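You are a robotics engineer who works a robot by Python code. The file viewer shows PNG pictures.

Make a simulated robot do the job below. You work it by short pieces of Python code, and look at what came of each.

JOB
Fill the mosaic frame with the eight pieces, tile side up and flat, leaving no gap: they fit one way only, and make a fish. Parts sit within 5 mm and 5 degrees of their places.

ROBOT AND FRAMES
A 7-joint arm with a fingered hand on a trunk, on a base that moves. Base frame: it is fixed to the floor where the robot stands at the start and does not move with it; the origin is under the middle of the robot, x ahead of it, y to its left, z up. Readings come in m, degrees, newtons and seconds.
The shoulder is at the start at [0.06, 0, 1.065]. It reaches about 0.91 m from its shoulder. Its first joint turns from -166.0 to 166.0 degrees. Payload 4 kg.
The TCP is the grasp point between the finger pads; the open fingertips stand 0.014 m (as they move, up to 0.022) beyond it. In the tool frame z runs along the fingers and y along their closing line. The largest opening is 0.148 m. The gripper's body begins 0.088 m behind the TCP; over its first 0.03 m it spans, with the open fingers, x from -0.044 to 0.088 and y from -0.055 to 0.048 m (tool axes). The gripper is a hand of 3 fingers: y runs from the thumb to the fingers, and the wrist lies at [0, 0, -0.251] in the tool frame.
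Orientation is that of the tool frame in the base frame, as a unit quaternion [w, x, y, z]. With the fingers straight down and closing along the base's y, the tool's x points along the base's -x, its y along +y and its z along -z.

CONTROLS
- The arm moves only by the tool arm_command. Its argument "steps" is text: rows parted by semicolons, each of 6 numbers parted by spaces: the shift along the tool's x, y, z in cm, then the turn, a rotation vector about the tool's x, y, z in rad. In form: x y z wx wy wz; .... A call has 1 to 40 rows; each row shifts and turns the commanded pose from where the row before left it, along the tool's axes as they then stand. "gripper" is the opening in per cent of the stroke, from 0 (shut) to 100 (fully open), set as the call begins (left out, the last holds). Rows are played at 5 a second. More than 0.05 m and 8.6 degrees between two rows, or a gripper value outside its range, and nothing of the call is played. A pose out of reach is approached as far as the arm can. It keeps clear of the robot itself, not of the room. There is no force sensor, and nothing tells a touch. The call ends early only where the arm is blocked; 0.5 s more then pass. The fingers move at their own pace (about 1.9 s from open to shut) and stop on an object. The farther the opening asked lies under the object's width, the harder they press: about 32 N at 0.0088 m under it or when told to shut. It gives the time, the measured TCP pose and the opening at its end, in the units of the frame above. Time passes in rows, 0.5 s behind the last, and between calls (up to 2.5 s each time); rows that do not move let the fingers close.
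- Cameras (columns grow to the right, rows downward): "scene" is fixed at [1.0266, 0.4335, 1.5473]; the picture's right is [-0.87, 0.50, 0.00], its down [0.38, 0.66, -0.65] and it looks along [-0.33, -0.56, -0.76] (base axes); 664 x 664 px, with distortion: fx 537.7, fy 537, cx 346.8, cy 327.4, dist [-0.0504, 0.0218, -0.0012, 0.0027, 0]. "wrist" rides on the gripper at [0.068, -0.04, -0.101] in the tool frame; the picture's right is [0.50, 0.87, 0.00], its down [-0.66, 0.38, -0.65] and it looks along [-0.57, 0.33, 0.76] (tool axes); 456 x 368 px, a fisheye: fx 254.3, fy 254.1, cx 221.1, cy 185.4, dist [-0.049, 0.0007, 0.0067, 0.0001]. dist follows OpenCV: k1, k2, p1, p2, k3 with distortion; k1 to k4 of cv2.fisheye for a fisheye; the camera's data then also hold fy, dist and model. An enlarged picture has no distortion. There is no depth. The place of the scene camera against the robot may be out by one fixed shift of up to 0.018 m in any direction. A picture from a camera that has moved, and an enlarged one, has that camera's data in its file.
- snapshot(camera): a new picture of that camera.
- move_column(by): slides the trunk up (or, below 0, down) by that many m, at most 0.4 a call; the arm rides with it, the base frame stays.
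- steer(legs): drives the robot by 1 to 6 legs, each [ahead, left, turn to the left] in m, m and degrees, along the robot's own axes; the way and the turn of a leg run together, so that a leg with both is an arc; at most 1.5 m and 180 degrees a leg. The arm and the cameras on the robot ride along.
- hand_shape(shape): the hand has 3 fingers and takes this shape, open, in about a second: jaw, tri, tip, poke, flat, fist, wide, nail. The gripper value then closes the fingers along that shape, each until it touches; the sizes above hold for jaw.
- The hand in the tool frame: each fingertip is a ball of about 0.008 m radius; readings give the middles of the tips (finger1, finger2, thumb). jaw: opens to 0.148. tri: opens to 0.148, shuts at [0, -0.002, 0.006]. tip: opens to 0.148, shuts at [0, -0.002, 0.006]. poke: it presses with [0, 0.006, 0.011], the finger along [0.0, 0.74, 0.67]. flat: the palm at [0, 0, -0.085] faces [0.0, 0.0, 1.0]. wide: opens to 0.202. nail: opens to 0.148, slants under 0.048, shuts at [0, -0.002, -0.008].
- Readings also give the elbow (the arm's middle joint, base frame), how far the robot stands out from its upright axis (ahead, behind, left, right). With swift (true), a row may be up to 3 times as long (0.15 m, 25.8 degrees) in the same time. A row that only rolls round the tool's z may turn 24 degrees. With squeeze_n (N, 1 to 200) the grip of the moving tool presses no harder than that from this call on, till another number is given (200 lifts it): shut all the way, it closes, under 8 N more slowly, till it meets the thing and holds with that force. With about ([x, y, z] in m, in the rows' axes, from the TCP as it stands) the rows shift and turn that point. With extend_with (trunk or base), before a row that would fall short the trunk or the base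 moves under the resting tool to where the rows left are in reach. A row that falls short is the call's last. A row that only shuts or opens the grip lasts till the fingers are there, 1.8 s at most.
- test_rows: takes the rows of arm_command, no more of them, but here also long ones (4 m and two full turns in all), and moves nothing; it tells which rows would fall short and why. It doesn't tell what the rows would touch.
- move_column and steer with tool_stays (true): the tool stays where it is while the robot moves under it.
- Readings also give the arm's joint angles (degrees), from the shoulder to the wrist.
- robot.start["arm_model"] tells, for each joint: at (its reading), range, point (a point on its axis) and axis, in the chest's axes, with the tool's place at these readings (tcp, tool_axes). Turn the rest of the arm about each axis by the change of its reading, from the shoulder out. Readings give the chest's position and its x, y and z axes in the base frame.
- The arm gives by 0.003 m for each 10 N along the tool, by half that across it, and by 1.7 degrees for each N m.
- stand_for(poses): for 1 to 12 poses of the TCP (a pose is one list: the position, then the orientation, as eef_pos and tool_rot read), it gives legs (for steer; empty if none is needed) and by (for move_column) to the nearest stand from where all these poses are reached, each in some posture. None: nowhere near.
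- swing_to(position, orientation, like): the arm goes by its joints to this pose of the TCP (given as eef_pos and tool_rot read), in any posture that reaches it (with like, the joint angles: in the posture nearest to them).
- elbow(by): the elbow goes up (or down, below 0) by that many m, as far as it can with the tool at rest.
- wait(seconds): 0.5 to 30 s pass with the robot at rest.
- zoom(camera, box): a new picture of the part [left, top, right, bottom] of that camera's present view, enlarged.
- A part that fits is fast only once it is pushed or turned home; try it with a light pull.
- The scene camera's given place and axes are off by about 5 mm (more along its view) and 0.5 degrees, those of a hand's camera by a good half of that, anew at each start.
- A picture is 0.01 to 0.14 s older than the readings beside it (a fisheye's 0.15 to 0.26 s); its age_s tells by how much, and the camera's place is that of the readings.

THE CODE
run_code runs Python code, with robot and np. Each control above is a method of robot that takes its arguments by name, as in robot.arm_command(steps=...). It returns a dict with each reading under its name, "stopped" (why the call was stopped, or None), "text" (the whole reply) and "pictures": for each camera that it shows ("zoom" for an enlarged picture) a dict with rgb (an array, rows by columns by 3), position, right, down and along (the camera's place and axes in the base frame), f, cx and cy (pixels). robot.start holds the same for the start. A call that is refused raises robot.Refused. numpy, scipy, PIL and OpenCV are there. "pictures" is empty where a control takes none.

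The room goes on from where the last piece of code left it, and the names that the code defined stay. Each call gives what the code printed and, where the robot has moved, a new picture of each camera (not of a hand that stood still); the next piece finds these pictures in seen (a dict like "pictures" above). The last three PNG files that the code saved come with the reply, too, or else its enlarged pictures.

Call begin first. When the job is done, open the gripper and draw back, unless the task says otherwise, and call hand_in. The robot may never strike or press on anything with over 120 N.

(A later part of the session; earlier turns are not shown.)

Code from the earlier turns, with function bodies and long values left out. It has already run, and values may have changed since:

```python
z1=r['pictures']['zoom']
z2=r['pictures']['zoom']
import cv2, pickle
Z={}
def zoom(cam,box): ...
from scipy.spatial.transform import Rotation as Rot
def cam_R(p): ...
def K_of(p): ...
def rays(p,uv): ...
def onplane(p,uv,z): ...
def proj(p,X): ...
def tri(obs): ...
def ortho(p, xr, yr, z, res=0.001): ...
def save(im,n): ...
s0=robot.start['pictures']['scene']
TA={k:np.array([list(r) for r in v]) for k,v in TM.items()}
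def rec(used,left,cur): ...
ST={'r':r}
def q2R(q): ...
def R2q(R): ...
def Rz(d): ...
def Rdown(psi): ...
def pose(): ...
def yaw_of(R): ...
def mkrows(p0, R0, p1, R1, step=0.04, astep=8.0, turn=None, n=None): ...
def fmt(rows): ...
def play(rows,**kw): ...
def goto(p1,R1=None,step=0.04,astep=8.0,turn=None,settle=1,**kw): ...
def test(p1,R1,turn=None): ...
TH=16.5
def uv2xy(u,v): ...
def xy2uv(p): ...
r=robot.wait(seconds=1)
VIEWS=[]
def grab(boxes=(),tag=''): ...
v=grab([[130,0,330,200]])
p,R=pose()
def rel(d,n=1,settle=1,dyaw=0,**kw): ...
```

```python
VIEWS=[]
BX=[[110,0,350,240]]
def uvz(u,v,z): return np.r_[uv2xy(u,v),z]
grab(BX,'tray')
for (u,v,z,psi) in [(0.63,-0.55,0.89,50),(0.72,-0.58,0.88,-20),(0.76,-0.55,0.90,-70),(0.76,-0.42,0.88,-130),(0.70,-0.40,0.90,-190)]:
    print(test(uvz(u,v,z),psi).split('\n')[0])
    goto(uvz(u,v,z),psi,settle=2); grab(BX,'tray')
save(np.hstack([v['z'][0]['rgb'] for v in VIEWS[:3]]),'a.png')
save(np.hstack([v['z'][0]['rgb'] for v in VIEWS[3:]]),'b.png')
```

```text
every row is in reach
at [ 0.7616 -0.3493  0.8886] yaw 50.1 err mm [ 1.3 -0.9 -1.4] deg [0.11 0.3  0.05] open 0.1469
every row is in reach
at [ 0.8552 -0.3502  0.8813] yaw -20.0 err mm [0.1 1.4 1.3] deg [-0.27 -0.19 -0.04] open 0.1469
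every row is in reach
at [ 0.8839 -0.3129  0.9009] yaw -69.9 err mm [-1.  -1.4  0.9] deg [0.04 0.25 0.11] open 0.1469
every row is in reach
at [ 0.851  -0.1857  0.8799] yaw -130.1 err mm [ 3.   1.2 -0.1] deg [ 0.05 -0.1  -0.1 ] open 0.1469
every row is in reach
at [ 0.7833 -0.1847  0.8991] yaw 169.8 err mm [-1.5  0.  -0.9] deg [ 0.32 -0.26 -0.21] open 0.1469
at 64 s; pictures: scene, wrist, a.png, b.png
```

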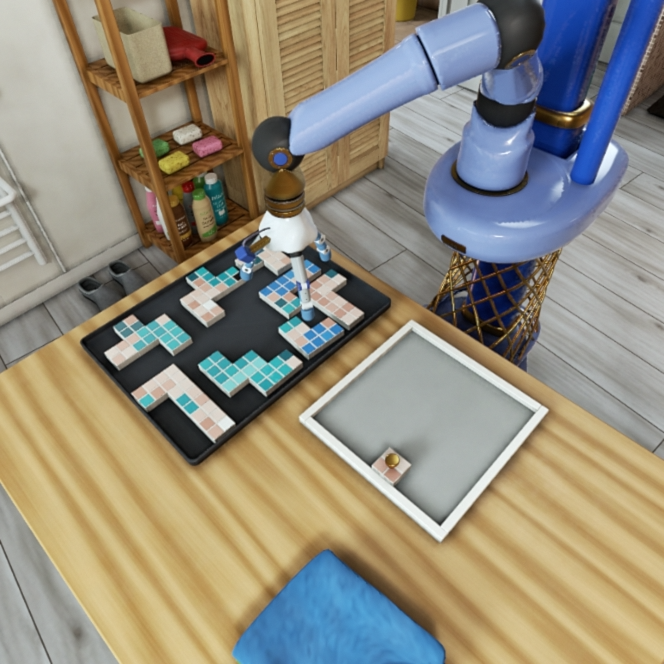

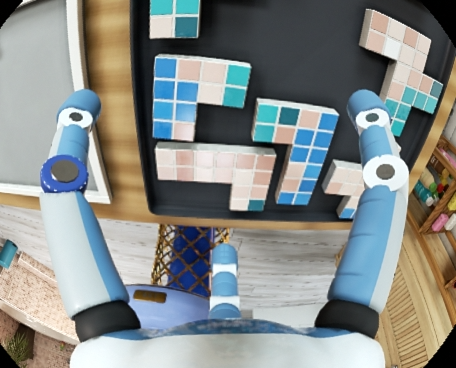

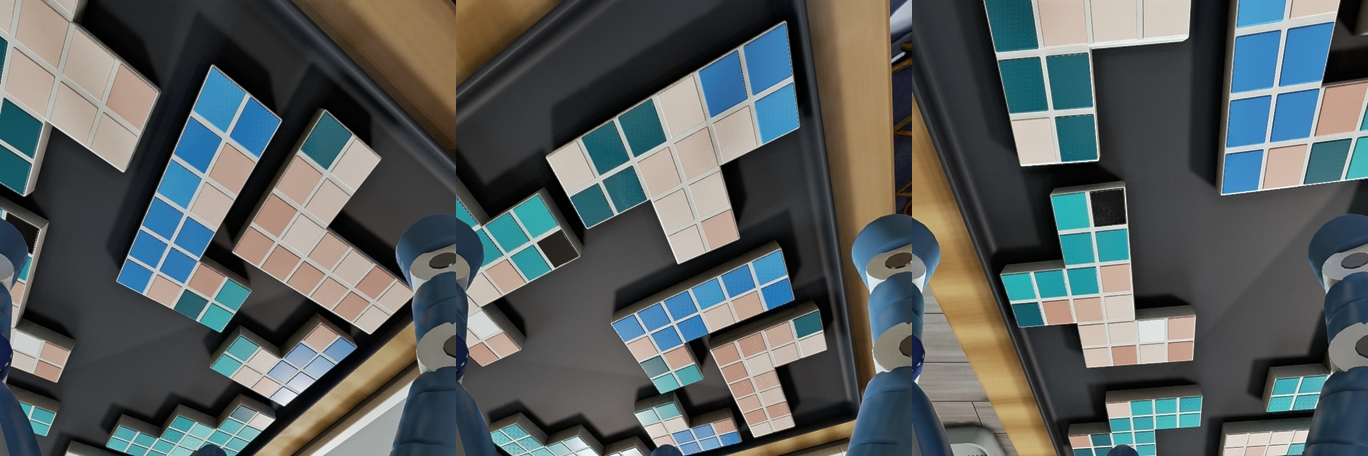

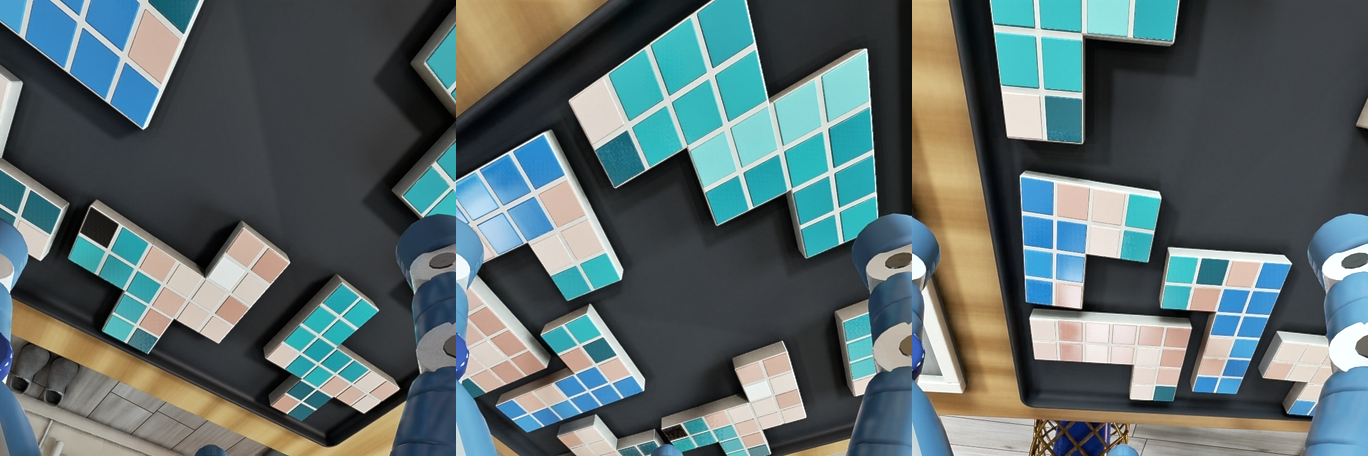

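```python
for (u,v,z,psi) in [(0.68,-0.30,0.92,-200),(0.66,-0.14,0.88,-190),(0.66,-0.12,0.88,-110),(0.66,-0.14,0.88,-20),(0.64,-0.20,0.89,60)]:
    print(test(uvz(u,v,z),psi).split('\n')[0])
    goto(uvz(u,v,z),psi,settle=2); grab(BX,'frame')
save(np.hstack([v['w']['rgb'] for v in VIEWS[6:9]]),'a.png')
save(np.hstack([v['z'][0]['rgb'] for v in VIEWS[8:]]),'b.png')
```

```text
every row is in reach
at [ 0.7362 -0.0963  0.9186] yaw 160.3 err mm [-1.  -1.8 -1.4] deg [-0.23  0.04  0.3 ] open 0.1469
every row is in reach
at [0.6723 0.0535 0.8781] yaw 169.8 err mm [-0.3  0.3 -1.9] deg [ 0.11 -0.01 -0.21] open 0.1469
every row is in reach
at [0.6655 0.0727 0.8841] yaw -109.5 err mm [-1.4  0.3  4.1] deg [0.09 0.07 0.46] open 0.1469
every row is in reach
at [0.6753 0.0537 0.881 ] yaw -20.3 err mm [2.7 0.5 1. ] deg [ 0.09 -0.13 -0.28] open 0.1469
every row is in reach
at [ 0.6706 -0.0101  0.8889] yaw 60.4 err mm [ 0.2 -0.1 -1.1] deg [-0.31  0.08  0.41] open 0.1469
at 76 s; pictures: scene, wrist, a.png, b.png
```

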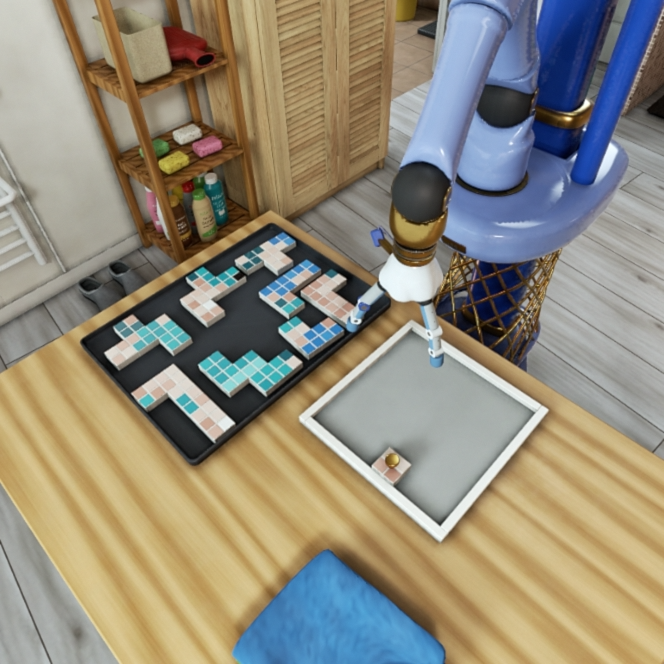

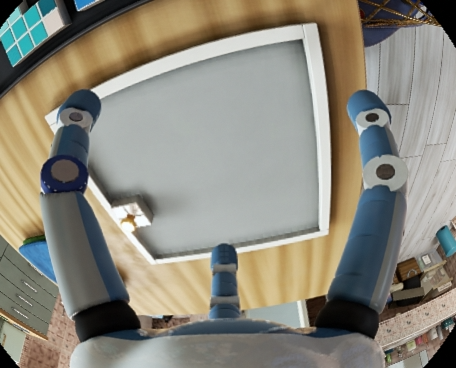

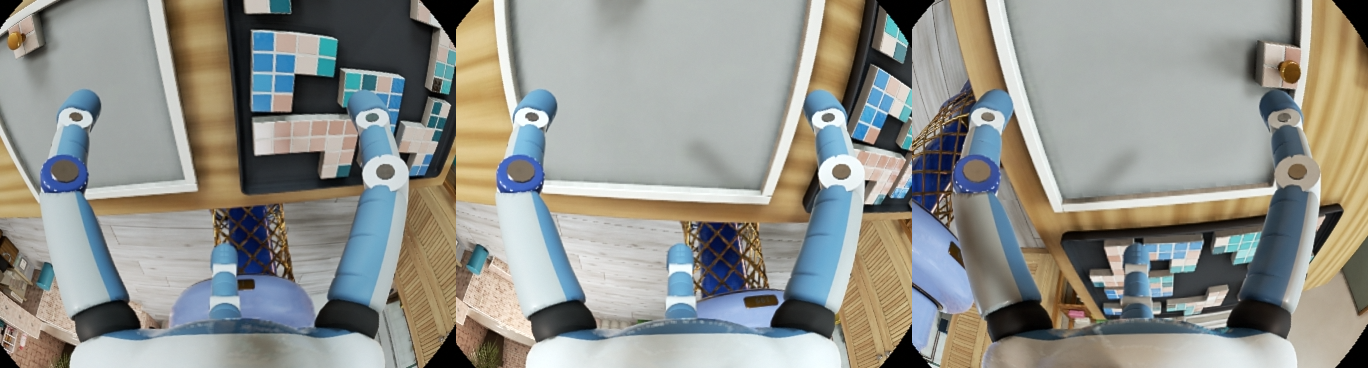

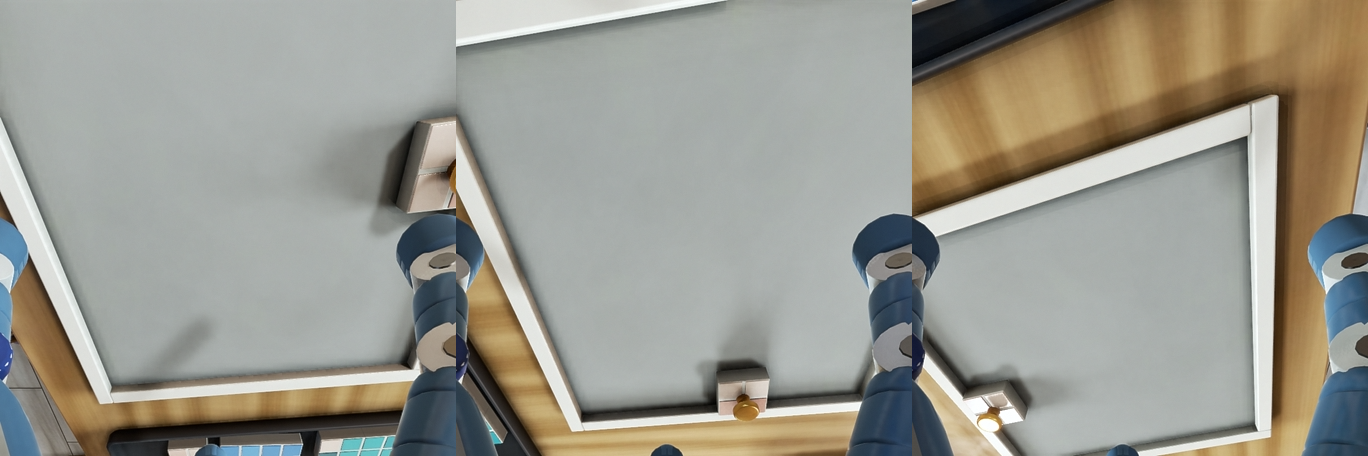

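```python
zv=[v['z'][0] for v in VIEWS]
P1,e=tri([(zv[0],(213,65)),(zv[1],(323,247)),(zv[5],(328,391))]);print(P1,e)
P2,e=tri([(zv[0],(282,116)),(zv[1],(339,301)),(zv[5],(280,390))]);print(P2,e)
P3,e=tri([(zv[0],(117,280)),(zv[1],(156,324)),(zv[5],(381,257))]);print(P3,e)
print(np.linalg.norm(P1-P2),np.linalg.norm(P1-P3))
def orthoT(p,ur,vr,z,res=0.0005,th=None,o=(0,0)):
    th=TH if th is None else th
    us=np.arange(ur[1],ur[0],-res); vs=np.arange(vr[1],vr[0],-res)
    U,V=np.meshgrid(us,vs,indexing='ij')
    X=np.c_[U.ravel(),V.ravel(),np.full(U.size,z)]@Rz(th).T+np.r_[o[0],o[1],0]
    uv=proj(p,X).reshape(*U.shape,2).astype(np.float32)
    if p.get('model')!='fisheye':
        bad=((X-p['position'])@p['along']).reshape(U.shape)<0.01; uv[bad]=-10
    return cv2.remap(np.ascontiguousarray(p['rgb']),uv[...,0],uv[...,1],cv2.INTER_CUBIC)
zt=np.mean([P1[2],P2[2],P3[2]])
save(np.hstack([orthoT(zv[i],(0.52,0.80),(-0.66,-0.30),zt,0.0005) for i in (0,4)]),'a.png')
save(orthoT(s0,(0.48,1.02),(-0.72,0.08),zt,0.0007),'b.png')
```

```text
[ 0.68797239 -0.33445795  0.78225757] [np.float64(0.003441357424495498), np.float64(0.001718035623395408), np.float64(0.0029748718318240957)]
[ 0.67445336 -0.29384173  0.7821291 ] [np.float64(0.0009223247603206312), np.float64(0.0010196100938928414), np.float64(0.001222563346985478)]
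[ 0.80938608 -0.29732373  0.78146505] [np.float64(0.0017543123702248556), np.float64(0.0022750411078253548), np.float64(0.003006644749533518)]
0.04280722243379431 0.12696796207126887
at 76 s; pictures: a.png, b.png
```

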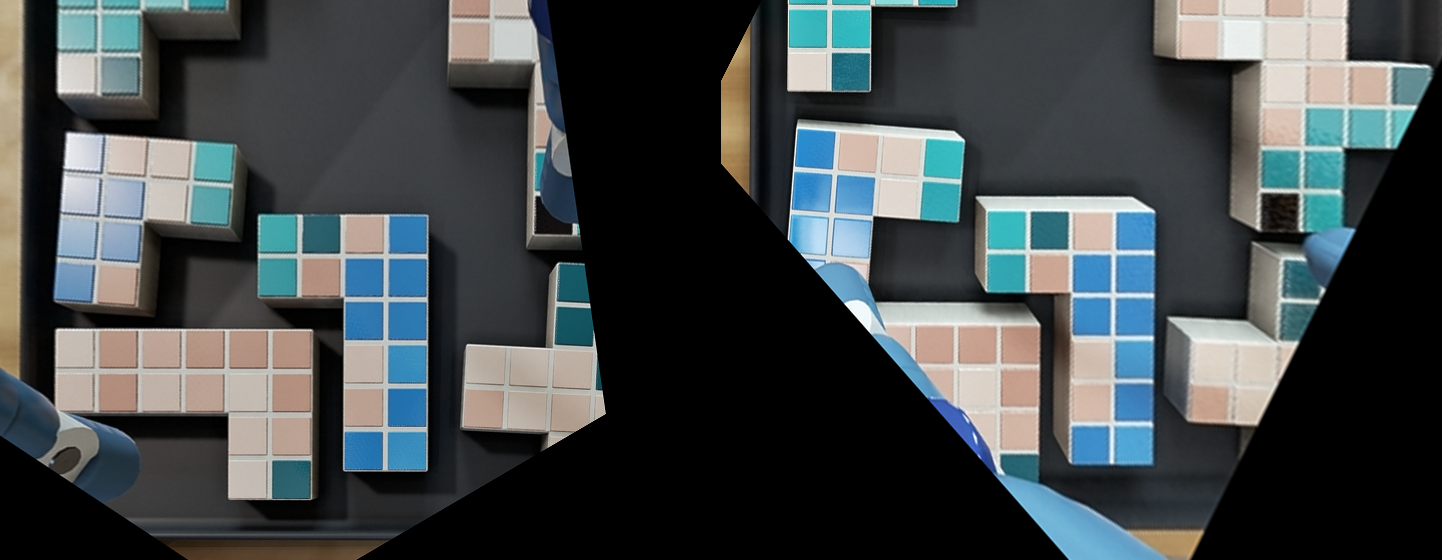

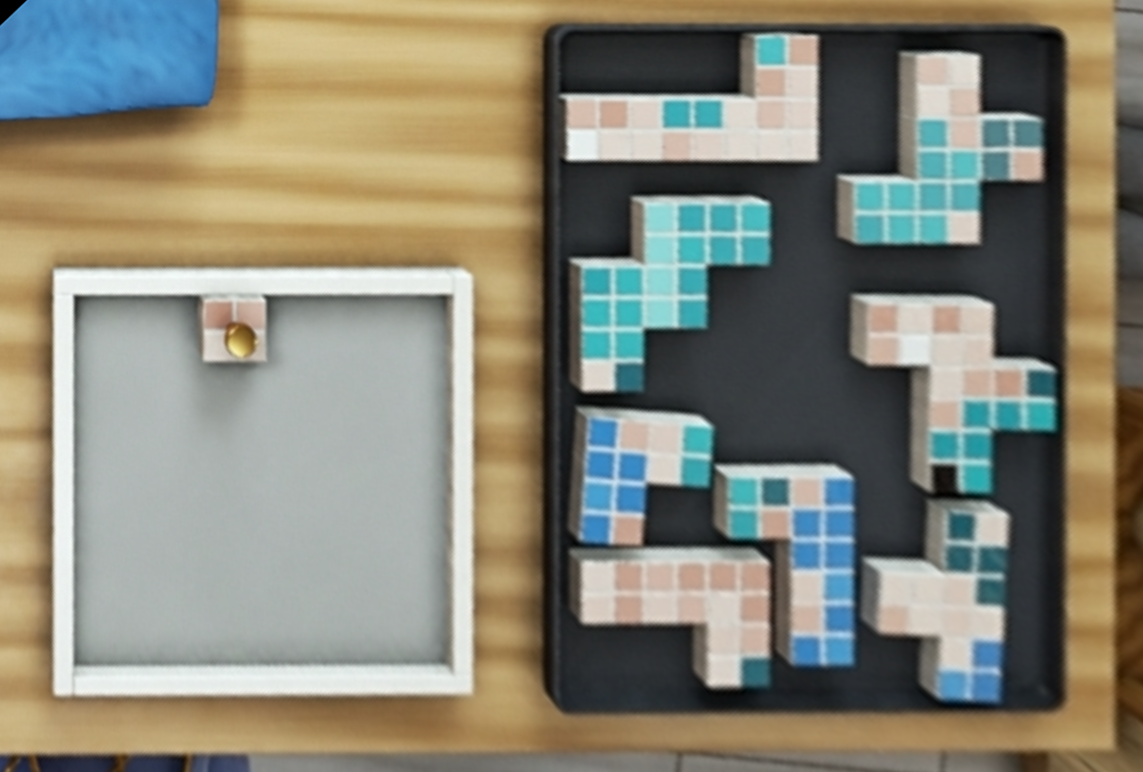

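```python
from scipy.optimize import least_squares
from scipy.ndimage import gaussian_filter1d
G_={'t':0.0215,'s':0.0192}
init={'B':(0.9955,-0.316,0),'A':(0.981,-0.519,0),'H':(0.878,-0.329,0),'C':(0.807,-0.528,0),'G':(0.729,-0.332,-4),'E':(0.685,-0.430,0),'F':(0.627,-0.328,0),'D':(0.664,-0.539,-3)}
def T_of(x,y,z,th):
    T=np.eye(4);T[:3,:3]=Rz(th);T[:3,3]=[x,y,z];return T
def tiles(k,t=None):
    t=t or G_['t']; ij=np.argwhere(TA[k]!='.'); return ij,np.c_[-(ij[:,0]+.5)*t,-(ij[:,1]+.5)*t,np.zeros(len(ij))]
def app(T,X): return np.asarray(X)@T[:3,:3].T+T[:3,3]
def orthoL(p,T,xr,yr,res):
    us=np.arange(xr[1],xr[0],-res); vs=np.arange(yr[1],yr[0],-res)
    U,V=np.meshgrid(us,vs,indexing='ij'); X=app(T,np.c_[U.ravel(),V.ravel(),np.zeros(U.size)])
    uv=proj(p,X).reshape(*U.shape,2).astype(np.float32)
    uv[((X-p['position'])@p['along']).reshape(U.shape)<0.005]=-10
    h,w=p['rgb'].shape[:2]
    ok=(uv[...,0]>1)&(uv[...,0]<w-2)&(uv[...,1]>1)&(uv[...,1]<h-2)
    return cv2.remap(np.ascontiguousarray(p['rgb']),uv[...,0],uv[...,1],cv2.INTER_CUBIC),ok
RES=0.00025
def classok(c,lab):
    L,a,b=lab
    if c in 'Tl': return a<-9
    if c=='d': return a<-5 and L<70
    if c=='B': return b<-14
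    if c=='p': return a>0 and L>45 and b>-3 and b<26 
    if c=='K': return L<35
    if c=='W': return L>60
def detect(p,k,T,rng=0.008,fine=0.0012,dbg=False):
    t=G_['t']; s=G_['s']; m=rng+0.006; nr,nc=TA[k].shape
    im,ok=orthoL(p,T,(-nr*t-m,m),(-nc*t-m,m),RES)
    if ok.mean()<0.03: return []
    lab=cv2.cvtColor(im.astype(np.float32)/255,cv2.COLOR_RGB2Lab)
    lb=cv2.GaussianBlur(lab,(0,0),1.2)
    gy=np.gradient(lb,axis=0); gx=np.gradient(lb,axis=1)
    ij,X=tiles(k); ci=(m-X[:,0])/RES; cj=(m-X[:,1])/RES; h=s/2/RES; off=np.zeros(2)
    if rng>0:
        # coarse: tiles are smooth inside, and edges lie round them
        g=np.sqrt(np.sqrt((gx**2).sum(2)+(gy**2).sum(2)))*cv2.erode(ok.astype(np.uint8),np.ones((9,9)))
        n=int(rng/RES); tp=np.zeros((g.shape[0]-2*n,g.shape[1]-2*n),np.float32)
        for a,b in zip(ci-n,cj-n):
            tp[int(a-h-3):int(a+h+4),int(b-h-3):int(b+h+4)]=1
        for a,b in zip(ci-n,cj-n):
            tp[int(a-h+4):int(a+h-3),int(b-h+4):int(b+h-3)]=-0.38
        sc=cv2.matchTemplate(g.astype(np.float32),tp,cv2.TM_CCORR)
        off=np.array(np.unravel_index(sc.argmax(),sc.shape))-n
    out=[]; n=int(fine/RES); w=int(h*0.65)
    for (i,j),x,a,b in zip(ij,X,ci,cj):
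        A=int(round(a+off[0]));B=int(round(b+off[1])); H=int(h)+n+4
        if A-H<0 or B-H<0 or not ok[A-H:A+H+1,B-H:B+H+1].all(): continue
        inner=lab[A-w:A+w+1,B-w:B+w+1].reshape(-1,3); c=np.median(inner,0)
        if not classok(TA[k][i,j],c) or np.percentile(np.linalg.norm(inner-c,axis=1),95)>14: continue
        d=[];q=[]
        for prof in (lab[A-H:A+H+1,B-w:B+w+1].mean(1),lab[A-w:A+w+1,B-H:B+H+1].mean(0)):
            prof=gaussian_filter1d(prof,1.0,axis=0); gr=np.gradient(prof,axis=0)
            # direction from the tile's colour to the grout's
            if TA[k][i,j] in 'pW': dr=np.array([0.15,-c[1],-(c[2]-4)*0.7]); dr[1:]/=max(np.linalg.norm(dr[1:]),1e-6)
            else: dr=np.array([(82-c[0])*0.7,-c[1],4-c[2]])
            dr/=np.linalg.norm(dr); gp=gr@dr
            ds=np.arange(-n,n+0.01,0.25); ax=np.arange(-H,H+1)
            l=-np.interp(ds-h,ax,gp); r_=np.interp(ds+h,ax,gp)
            sc=np.sqrt(np.maximum(l,0)+0.02)*np.sqrt(np.maximum(r_,0)+0.02); b_=sc.argmax()
            d.append(ds[b_]); q.append(sc[b_] if 0<b_<len(ds)-1 else 0)
        if min(q)<0.15: continue
        loc=np.array([m-(A+d[0])*RES,m-(B+d[1])*RES,0])
        out.append(dict(k=k,ij=(i,j),uv=proj(p,app(T,loc))[0],loc=loc,x=x,q=min(q),c=TA[k][i,j]))
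    if dbg:
        im=im.copy()
        for o in out:
            a=(m-o['loc'][0])/RES;b=(m-o['loc'][1])/RES
            cv2.rectangle(im,(int(round(b-h)),int(round(a-h))),(int(round(b+h)),int(round(a+h))),(255,0,0),1)
        return out,im
    return out
PT={k:T_of(*uv2xy(u+0.008,v),0.782,TH+th) for k,(u,v,th) in init.items()}
ims=[]
for vi,k in [(0,'E'),(0,'F'),(1,'D'),(4,'H'),(2,'C'),(5,'G')]:
    o,im=detect(zv[vi],k,PT[k],dbg=True); ims.append(im); print(k,len(o),[(np.round((x['loc']-x['x'])[:2]*1000,1).tolist(),round(x['q'],1)) for x in o][:8])
def mont(ims,n=3):
    H=max(i.shape[0] for i in ims);W=max(i.shape[1] for i in ims)
    ims=[np.pad(i,((0,H-i.shape[0]),(0,W-i.shape[1]),(0,0))) for i in ims]
    while len(ims)%n: ims.append(np.zeros_like(ims[0]))
    return np.vstack([np.hstack(ims[i:i+n]) for i in range(0,len(ims),n)])
save(mont(ims),'a.png')
```

```text
E 16 [([0.2, 1.5], np.float64(1.8)), ([0.3, 1.8], np.float64(3.2)), ([0.2, 1.6], np.float64(1.6)), ([0.4, 1.6], np.float64(5.8)), ([0.6, 1.7], np.float64(3.7)), ([0.6, 1.9], np.float64(2.2)), ([0.6, 1.8], np.float64(8.7)), ([0.6, 1.8], np.float64(7.8))]
F 15 [([0.9, 0.6], np.float64(0.3)), ([1.1, 1.1], np.float64(2.5)), ([1.1, 0.9], np.float64(1.9)), ([1.1, 0.8], np.float64(2.8)), ([0.9, 0.6], np.float64(3.0)), ([0.9, 0.6], np.float64(2.4)), ([0.9, 0.7], np.float64(0.5)), ([1.1, 1.3], np.float64(2.6))]
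D 14 [([-3.2, 1.6], np.float64(8.9)), ([-2.9, 1.6], np.float64(9.5)), ([-2.9, 1.9], np.float64(10.4)), ([-3.4, 1.2], np.float64(0.7)), ([-3.3, 1.6], np.float64(1.2)), ([-3.2, 1.7], np.float64(1.5)), ([-3.0, 1.9], np.float64(11.7)), ([-2.9, 1.4], np.float64(1.4))]
H 18 [([-3.4, -4.1], np.float64(4.2)), ([-3.6, -4.2], np.float64(8.0)), ([-3.9, -4.3], np.float64(7.4)), ([-4.1, -4.0], np.float64(2.3)), ([-3.4, -4.1], np.float64(4.1)), ([-3.6, -4.1], np.float64(7.4)), ([-3.9, -4.1], np.float64(7.3)), ([-3.9, -3.8], np.float64(3.7))]
C 13 [([-3.1, 0.1], np.float64(0.2)), ([-2.7, -0.1], np.float64(0.7)), ([-3.1, 0.6], np.float64(0.5)), ([-2.6, -0.1], np.float64(0.7)), ([-2.9, 0.2], np.float64(1.9)), ([-3.4, 0.8], np.float64(0.5)), ([-2.4, 0.3], np.float64(1.9)), ([-2.8, 0.6], np.float64(5.9))]
G 9 [([-3.9, -5.4], np.float64(7.6)), ([-4.4, -5.4], np.float64(2.2)), ([-4.7, -5.4], np.float64(1.2)), ([-4.6, -5.4], np.float64(4.9)), ([-3.9, -5.1], np.float64(7.9)), ([-4.2, -5.1], np.float64(8.0)), ([-4.2, -4.9], np.float64(2.7)), ([-3.9, -4.9], np.float64(5.5))]
at 76 s; pictures: a.png
```

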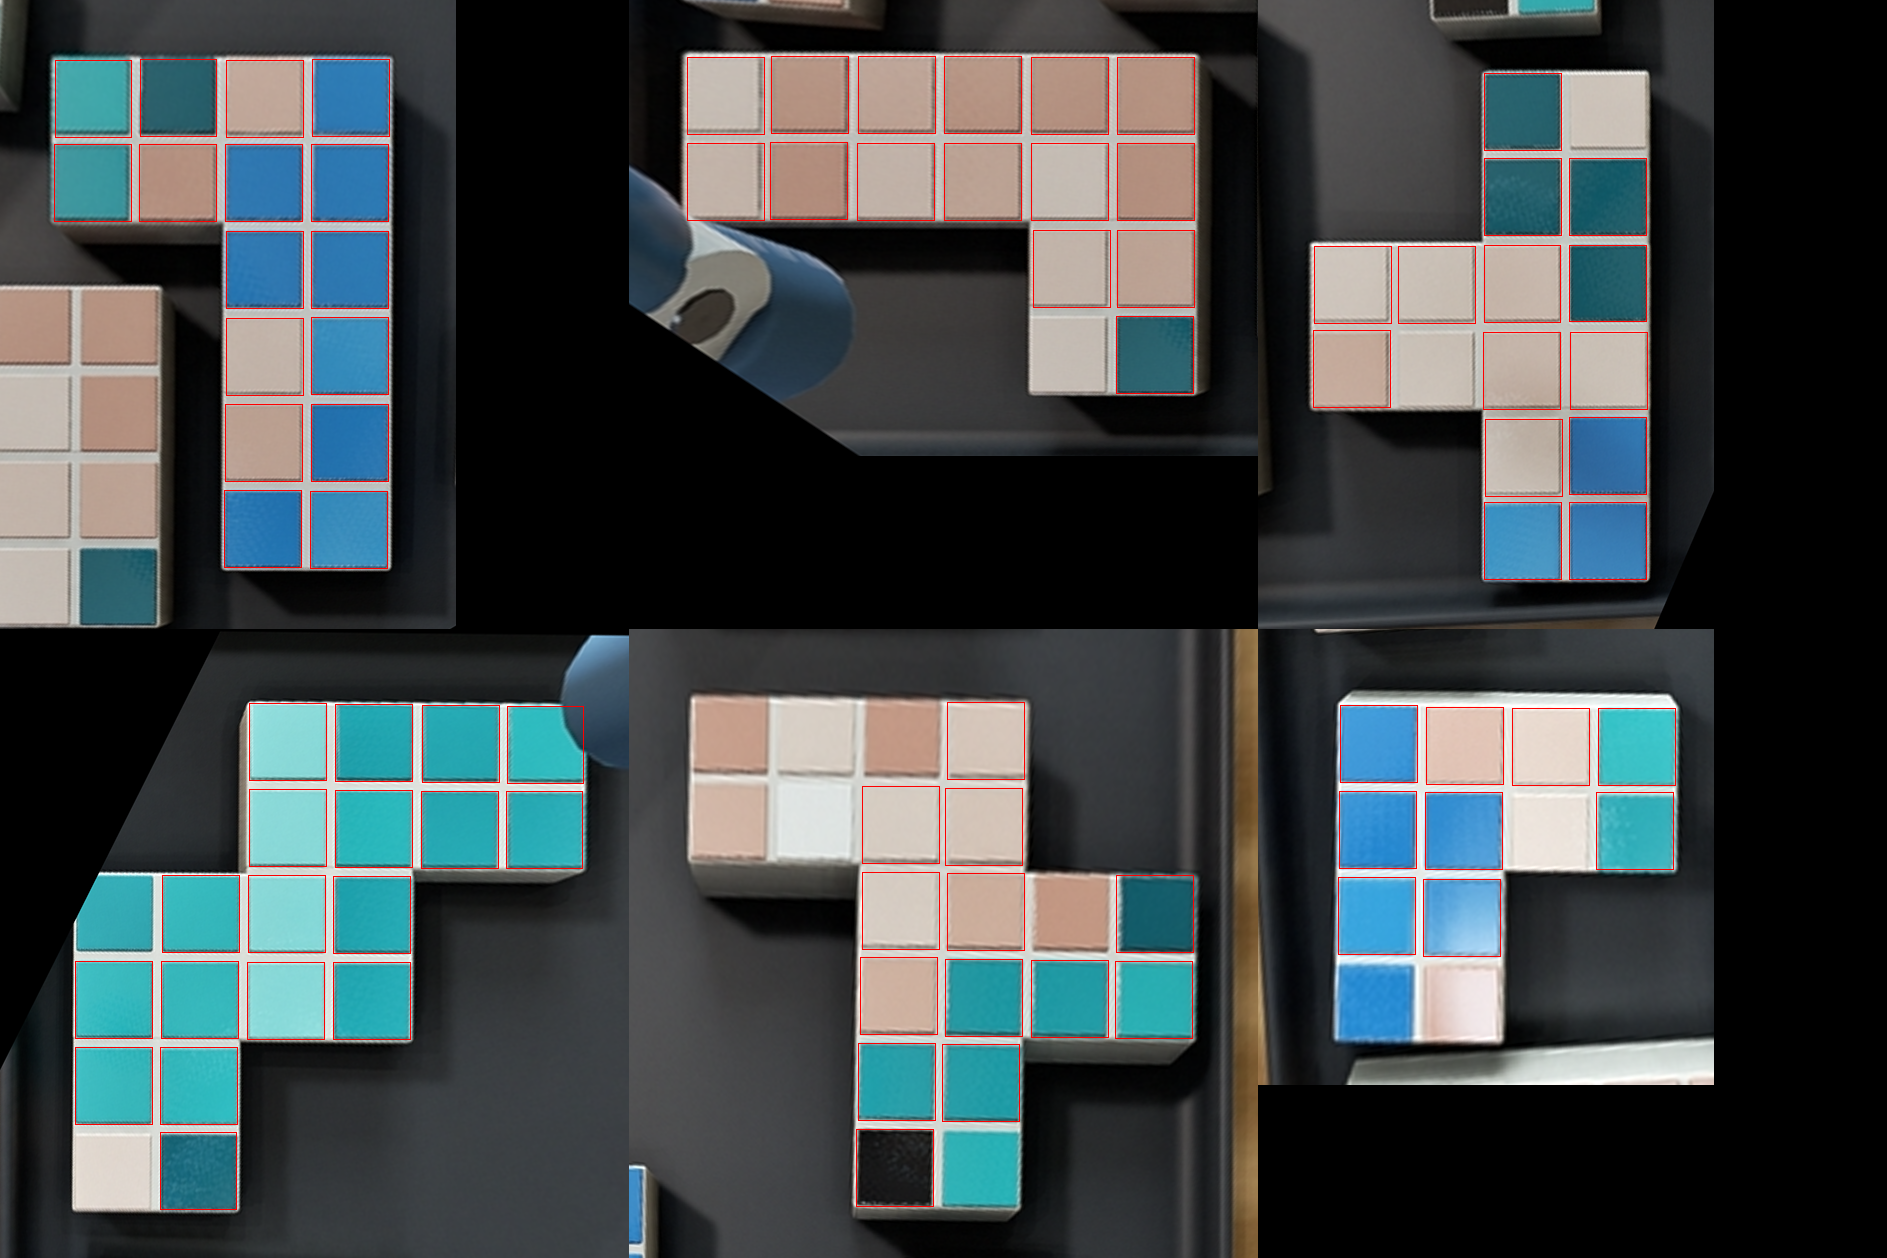

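```python
def camT(p):
    T=np.eye(4);T[:3,:3]=cam_R(p);T[:3,3]=p['position'];return T
def withT(p,T):
    q=dict(p); q['position']=T[:3,3].copy(); q['right'],q['down'],q['along']=T[:3,0].copy(),T[:3,1].copy(),T[:3,2].copy(); return q
def dT(x):
    T=np.eye(4);T[:3,:3]=Rot.from_rotvec(x[3:]).as_matrix();T[:3,3]=x[:3];return T
def camrays(p,uv): return rays(withT(p,np.eye(4)),uv)
names=list(TA)
CAL={'he':np.zeros(6),'sc':np.zeros(6)}
# groups: (kind,[pictures])
GR=[('w',[v['z'][0],v['w']]) for v in VIEWS[:9]]+[('s',[Z['a'],Z['b'],Z['c'],z1])]
GX=[np.zeros(6) for g in GR]
def gT(i,he=None,x=None):
    kind,ps=GR[i]; x=GX[i] if x is None else x; he=CAL['he'] if he is None else he
    return camT(ps[0])@(dT(he) if kind=='w' else np.eye(4))@dT(x)
def run_ba(rng):
    obs=[]
    for i,(kind,ps) in enumerate(GR):
        T=gT(i)
        for p in ps:
            pc=withT(p,T)
            for k in names:
                cen=app(PT[k],tiles(k)[1]).mean(0); d=cen-T[:3,3]; dist=np.linalg.norm(d); cs=-d[2]/dist
                gsd=dist/p['f']/cs
                if gsd>0.0018 or cs<0.5: continue
                oo=detect(pc,k,PT[k],rng=(0.012 if (kind=='s' and rng>0) else rng))
                if len(oo)<4: continue
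                for o in oo: obs.append((i,names.index(k),o['ij'],camrays(p,o['uv'])[0],(0.00012+0.2*gsd)*(1.6 if o['c'] in 'pW' else 1)))
    gi=np.array([o[0] for o in obs]);ki=np.array([o[1] for o in obs]);ij=np.array([o[2] for o in obs]);D=np.array([o[3] for o in obs]);sg=np.array([o[4] for o in obs])
    x0=np.r_[G_['t'],PT['A'][2,3],CAL['he'],np.concatenate([[*PT[k][:2,3],np.arctan2(PT[k][1,0],PT[k][0,0])] for k in names]),np.concatenate(GX)]
    def f(x,full=False):
        t,z=x[:2];he=x[2:8];pp=x[8:32].reshape(8,3);gx=x[32:].reshape(-1,6)
        Ts=np.array([gT(i,he,gx[i]) for i in range(len(GR))])
        d=np.einsum('nij,nj->ni',Ts[gi,:3,:3],D);o=Ts[gi,:3,3];X=o+d*((z-o[:,2])/d[:,2])[:,None]
        lx=-(ij[:,0]+.5)*t;ly=-(ij[:,1]+.5)*t;c=np.cos(pp[ki,2]);s=np.sin(pp[ki,2])
        e=np.c_[X[:,0]-(pp[ki,0]+c*lx-s*ly),X[:,1]-(pp[ki,1]+s*lx+c*ly)]
        if full: return e
        pr=[he/np.r_[[0.004]*3,[0.007]*3]]+[gx[i]/(np.r_[[0.001]*3,[0.003]*3] if GR[i][0]=='w' else np.r_[[0.015]*3,[0.012]*3]) for i in range(len(GR))]
        e=(e/sg[:,None]).ravel(); e=np.sign(e)*np.sqrt(2*np.log1p(e*e/2)+1e-18)
        return np.r_[e,np.concatenate(pr)]
    res=least_squares(f,x0,x_scale=0.001); x=res.x
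    G_['t']=x[0];CAL['he']=x[2:8]
    for n,k in enumerate(names): PT[k]=T_of(x[8+3*n],x[9+3*n],x[1],np.degrees(x[10+3*n]))
    for i in range(len(GR)): GX[i]=x[32+6*i:38+6*i]
    e=np.linalg.norm(f(x,True),axis=1)*1000
    print('n',len(obs),'med err',np.median(e).round(2),'pitch',2*x[0],'z',x[1],'he',(x[2:5]*1000).round(1),np.degrees(x[5:8]).round(2))
    for i in range(len(GR)): print(i,(gi==i).sum(),np.median(e[gi==i]).round(2) if (gi==i).any() else None,(GX[i][:3]*1000).round(1),np.degrees(GX[i][3:]).round(2))
    return res
run_ba(0.008); run_ba(0.003); res=run_ba(0)
for k in names: print(k,xy2uv(PT[k][:3,3]).round(4),round(np.degrees(np.arctan2(PT[k][1,0],PT[k][0,0]))-TH,2))
```

```text
n 573 med err 0.33 pitch 0.04347218189737234 z 0.7805185817150962 he [-1.3 -1.6 -3. ] [-0.16 -0.07  0.1 ]
0 73 0.32 [-0.4 -0.8  0.8] [-0.06 -0.08  0.03]
1 79 0.38 [-0.5  0.5  0.5] [-0.13 -0.06  0.14]
2 64 0.28 [ 0.9 -0.  -0.5] [ 0.06 -0.03  0.06]
3 63 0.38 [-0.4  0.2 -0.9] [ 0.01 -0.1   0.06]
4 84 0.3 [-0.3  0.2  0.5] [-0.08  0.1  -0.11]
5 53 0.42 [-0.1 -0.7 -0.5] [ 0.1   0.11 -0.34]
6 37 0.36 [ 0.9  0.4 -0. ] [0.07 0.04 0.18]
7 0 None [ 0. -0. -0.] [ 0.  0. -0.]
8 0 None [ 0. -0.  0.] [-0. -0. -0.]
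9 120 0.27 [-7.6  9.2 15. ] [ 0.3  -0.05  0.41]
n 746 med err 0.32 pitch 0.04344422842863067 z 0.7807048053516628 he [-1.  -1.6 -3. ] [-0.19 -0.1   0.01]
0 76 0.29 [-0.3 -0.7  0.9] [ 0.01 -0.14  0.02]
1 83 0.33 [-0.6  0.5  0.5] [-0.15 -0.06  0.12]
2 73 0.3 [ 0.8  0.3 -0.6] [ 0.13 -0.03  0.08]
3 72 0.37 [-0.4 -0.  -1. ] [-0.04 -0.09  0.05]
4 98 0.32 [-0.6  0.4  0.6] [-0.05  0.12 -0.1 ]
5 69 0.4 [-0.1 -0.8 -0.4] [ 0.06  0.12 -0.32]
6 37 0.33 [ 1.1  0.3 -0.1] [-0.    0.06  0.13]
7 0 None [ 0.  0. -0.] [-0. -0.  0.]
8 0 None [0. 0. 0.] [0. 0. 0.]
9 238 0.31 [-7.2  8.9 15.9] [ 0.3  -0.08  0.4 ]
n 784 med err 0.33 pitch 0.04341348071144117 z 0.7807729815800084 he [-1.1 -1.6 -3. ] [-0.2  -0.07  0.02]
0 78 0.29 [-0.4 -0.8  0.8] [-0.   -0.12  0.06]
1 90 0.39 [-0.6  0.5  0.6] [-0.13 -0.07  0.14]
2 78 0.29 [ 0.8  0.4 -0.6] [0.17 0.   0.09]
3 79 0.42 [-0.4  0.  -1.1] [-0.03 -0.11  0.  ]
4 103 0.34 [-0.5  0.4  0.6] [-0.06  0.09 -0.11]
5 73 0.48 [-0.2 -0.8 -0.3] [ 0.04  0.13 -0.31]
6 38 0.33 [ 1.2  0.2 -0.1] [-0.03  0.06  0.13]
7 0 None [-0. -0. -0.] [-0.  0.  0.]
8 0 None [ 0.  0. -0.] [ 0. -0. -0.]
9 245 0.29 [-6.7  8.8 16.5] [ 0.3  -0.1   0.39]
B [ 0.9978 -0.321 ] -0.45
A [ 0.9831 -0.5199] -0.32
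H [ 0.8827 -0.3307] -0.37
C [ 0.8124 -0.5288] -1.11
G [ 0.7354 -0.3346] -4.31
E [ 0.6936 -0.431 ] -0.41
F [ 0.636  -0.3291] -0.39
D [ 0.6711 -0.5385] -3.2
at 76 s; pictures: none, as the robot has not moved
```

```python
for i,k in [(0,'E'),(4,'H'),(1,'D')]:
    o=detect(withT(GR[i][1][0],gT(i)),k,PT[k],rng=0)
    print(k,[(tuple(int(a) for a in x['ij']),np.round((x['loc']-x['x'])[:2]*1000,2).tolist()) for x in o])
print(ST['r']['eef_pos'])
za=zoom('wrist',[275,5,345,75]); zb=zoom('wrist',[95,180,175,260])
zc=zoom('scene',[355,430,430,505])
```

```text
E [((0, 0), [-0.21, -0.02]), ((0, 1), [-0.02, 0.19]), ((0, 2), [-0.02, 0.14]), ((0, 3), [0.17, 0.1]), ((1, 0), [0.19, 0.04]), ((1, 1), [0.12, 0.19]), ((1, 2), [0.19, 0.14]), ((1, 3), [0.25, 0.16]), ((2, 2), [0.14, 0.14]), ((2, 3), [0.14, 0.1]), ((3, 2), [-0.15, -0.11]), ((3, 3), [0.1, 0.1]), ((4, 2), [-0.19, 0.08]), ((4, 3), [-0.01, 0.1]), ((5, 2), [-0.18, 0.14]), ((5, 3), [-0.18, 0.1])]
H [((0, 2), [0.23, -0.11]), ((0, 3), [0.23, -0.15]), ((0, 4), [0.23, -0.32]), ((0, 5), [0.23, -0.24]), ((1, 2), [0.19, -0.11]), ((1, 3), [0.19, -0.21]), ((1, 4), [0.19, -0.38]), ((1, 5), [0.19, -0.24]), ((2, 1), [0.08, -0.06]), ((2, 2), [0.14, -0.11]), ((2, 3), [0.14, -0.15]), ((3, 0), [0.04, -0.02]), ((3, 1), [0.04, -0.06]), ((3, 2), [0.1, -0.11]), ((3, 3), [0.1, -0.15]), ((4, 0), [-0.13, -0.02]), ((4, 1), [-0.01, -0.06]), ((5, 1), [0.01, -0.06])]
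D [((0, 2), [0.04, 0.14]), ((1, 2), [0.19, 0.14]), ((1, 3), [0.12, 0.1]), ((2, 0), [-0.17, -0.02]), ((2, 1), [-0.17, 0.19]), ((2, 2), [-0.17, 0.14]), ((2, 3), [0.08, 0.1]), ((3, 0), [-0.15, 0.04]), ((3, 2), [-0.4, 0.14]), ((3, 3), [-0.4, 0.04]), ((4, 2), [-0.57, -0.11]), ((4, 3), [-0.19, 0.1]), ((5, 2), [0.01, 0.14]), ((5, 3), [0.01, 0.1])]
[0.6706, -0.0101, 0.8889]
at 76 s; pictures: 114_zoom.png, 115_zoom.png, 116_zoom.png
```

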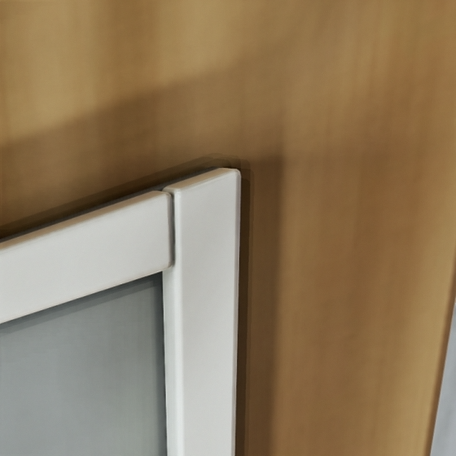

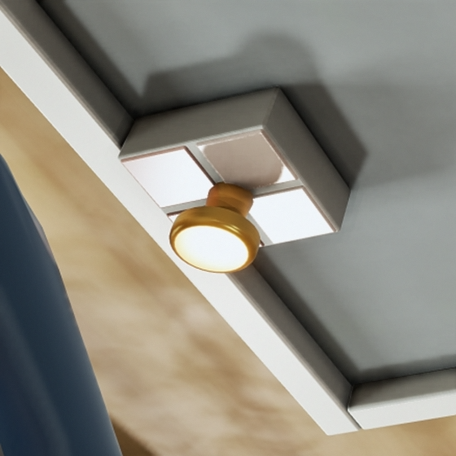

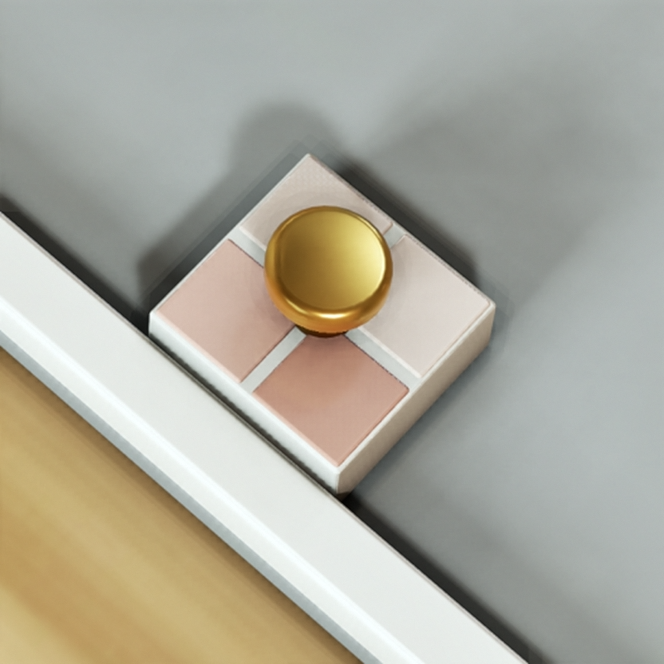

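```python
CAL['sc']=GX[-1].copy()
def cw(p): return withT(p,camT(p)@dT(CAL['he']))
def cs(p): return withT(p,camT(p)@dT(CAL['sc']))
def zdrop(p,top,bot,z):
    X=onplane(p,[top],z)[0]; zs=np.arange(z-0.04,z+0.03,0.0001); P=np.c_[np.tile(X[:2],(len(zs),1)),zs]
    e=np.linalg.norm(proj(p,P)-bot,axis=1); return zs[e.argmin()]-z,e.min()
for a,b in [((120,157),(150,315)),((263,122),(308,153)),((338,231),(494,305))]:
    pass
print('knob piece corners')
print(tri([(cw(zb),(120,157)),(cs(zc),(150,315))]));print(tri([(cw(zb),(263,122)),(cs(zc),(308,153))]));print(tri([(cw(zb),(338,231)),(cs(zc),(494,305))]))
for t_,b_ in [((120,157),(136,120)),((263,122),(279,87)),((338,231),(351,188))]: print(zdrop(cw(zb),t_,b_,0.78))
print('rim',zdrop(cw(zb),(347,412),(355,386),0.772))
print(tri([(cw(zb),(347,412)),(cs(z2),(369,552))]))
print(tri([(cw(za),(173,265)),(cs(z2),(299,66))]))
save(np.hstack([orthoT(cs(z2),(0.52,0.85),(-0.28,0.07),0.772,0.0005),orthoT(cw(zv[10]),(0.52,0.85),(-0.28,0.07),0.772,0.0005)]),'a.png')
save(orthoT(cs(z1),(0.5,1.02),(-0.70,-0.28),0.7808,0.0005),'b.png')
```

```text
knob piece corners
(array([0.8145494 , 0.12800559, 0.78477529]), [np.float64(0.0027242911746061444), np.float64(0.0027242911746060707)])
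(array([0.77466758, 0.11555205, 0.78463735]), [np.float64(0.002221511971166393), np.float64(0.002221511971166427)])
(array([0.76312823, 0.1560208 , 0.78549938]), [np.float64(0.002357133842567153), np.float64(0.002357133842567184)])
(np.float64(-0.013500000000002954), np.float64(1.8967096646925374))
(np.float64(-0.013500000000002954), np.float64(2.7142086357907083))
(np.float64(-0.016200000000002657), np.float64(1.0075068305117874))
rim (np.float64(-0.010400000000003295), np.float64(1.8406416359917015))
(array([0.77888486, 0.25270238, 0.7805399 ]), [np.float64(0.0027272021027593845), np.float64(0.0027272021027594353)])
(array([ 0.60312281, -0.0712868 ,  0.78088275]), [np.float64(0.002036816178054012), np.float64(0.002036816178054077)])
at 76 s; pictures: a.png, b.png
```

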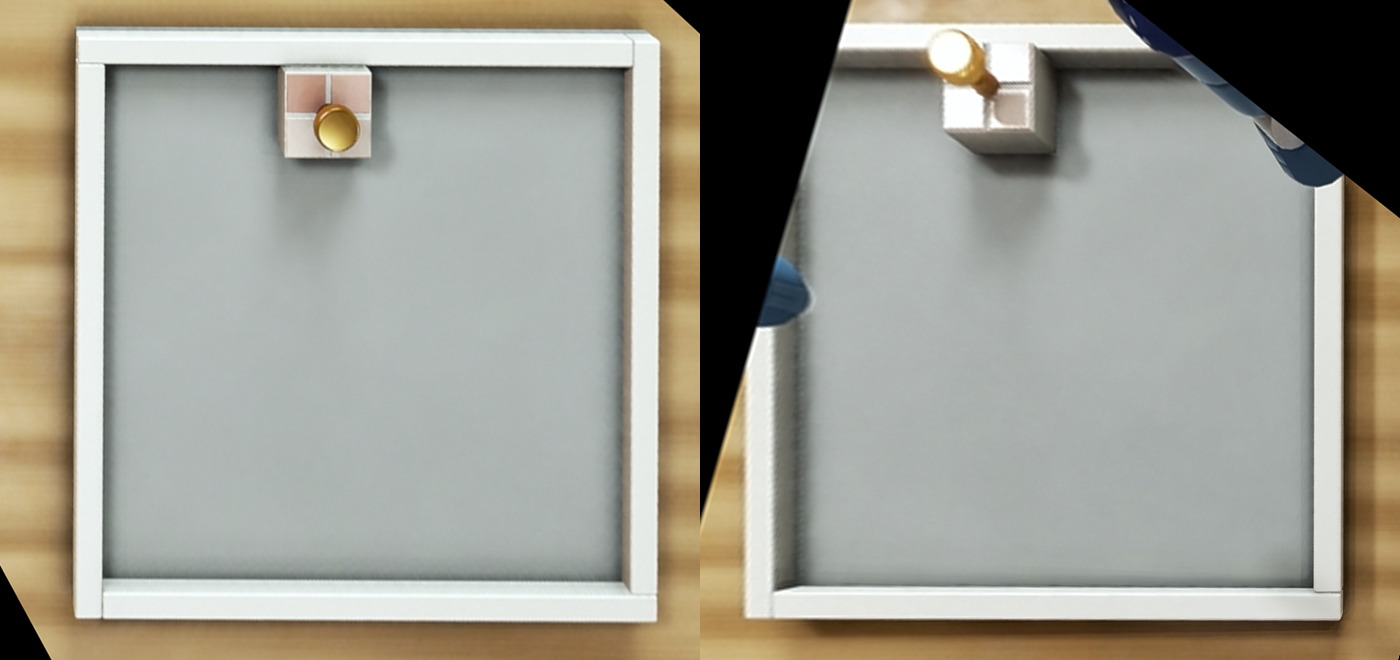

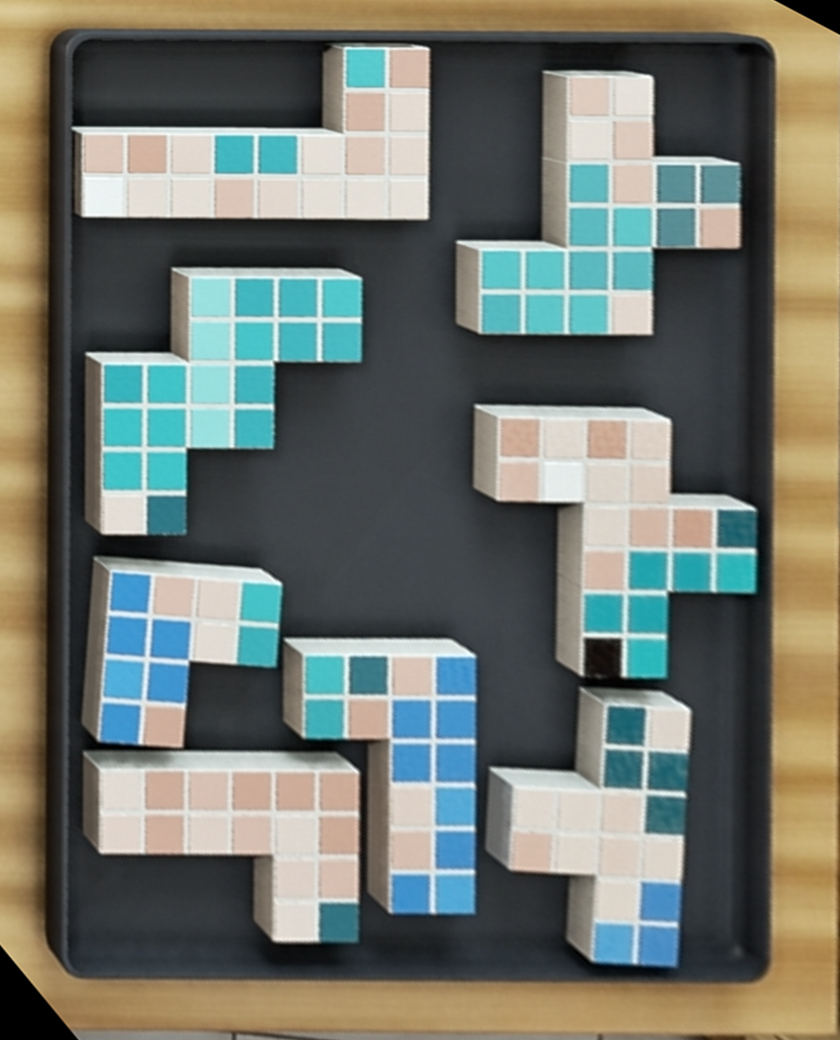

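```python
BX4=[[90,0,240,150],[210,0,360,150],[90,110,240,260],[210,110,360,260]]
N0=len(VIEWS)
for (u,v,z,psi) in [(0.66,-0.11,0.93,-13),(0.66,-0.13,0.93,-103),(0.66,-0.26,0.93,-103),(0.73,-0.16,0.93,-193),(0.65,-0.14,0.93,-283)]:
    tt=test(uvz(u,v,z),psi).split('\n')[0]; print(tt)
    if tt!='every row is in reach': continue
    goto(uvz(u,v,z),psi,settle=2); grab(BX4,'frame')
save(mont([v['w']['rgb'] for v in VIEWS[N0:]]),'a.png')
```

```text
every row is in reach
at [0.6633 0.0815 0.932 ] yaw -13.7 err mm [-0.8 -0.5  2. ] deg [ 0.06  0.57 -0.67] open 0.1469
every row is in reach
at [0.6705 0.0612 0.9295] yaw -102.7 err mm [ 0.8 -1.6 -0.5] deg [-0.04 -0.32  0.34] open 0.1469
every row is in reach
at [ 0.7051 -0.0623  0.9284] yaw -103.1 err mm [-1.6 -0.5 -1.6] deg [ 0.32 -0.04 -0.07] open 0.1469
every row is in reach
at [0.7475 0.0563 0.9278] yaw 167.0 err mm [ 2.1  2.4 -2.2] deg [-0.33  0.15  0.03] open 0.1469
would fall short: row 5 (row 5: joint 7 at its end (1 is at the shoulder); short by 0.009 m and 10.0 degrees; another posture of the arm reaches the last pose; with extend_with the robot looks for a place from which the rows are in reach)
at 85 s; pictures: scene, wrist, a.png
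```

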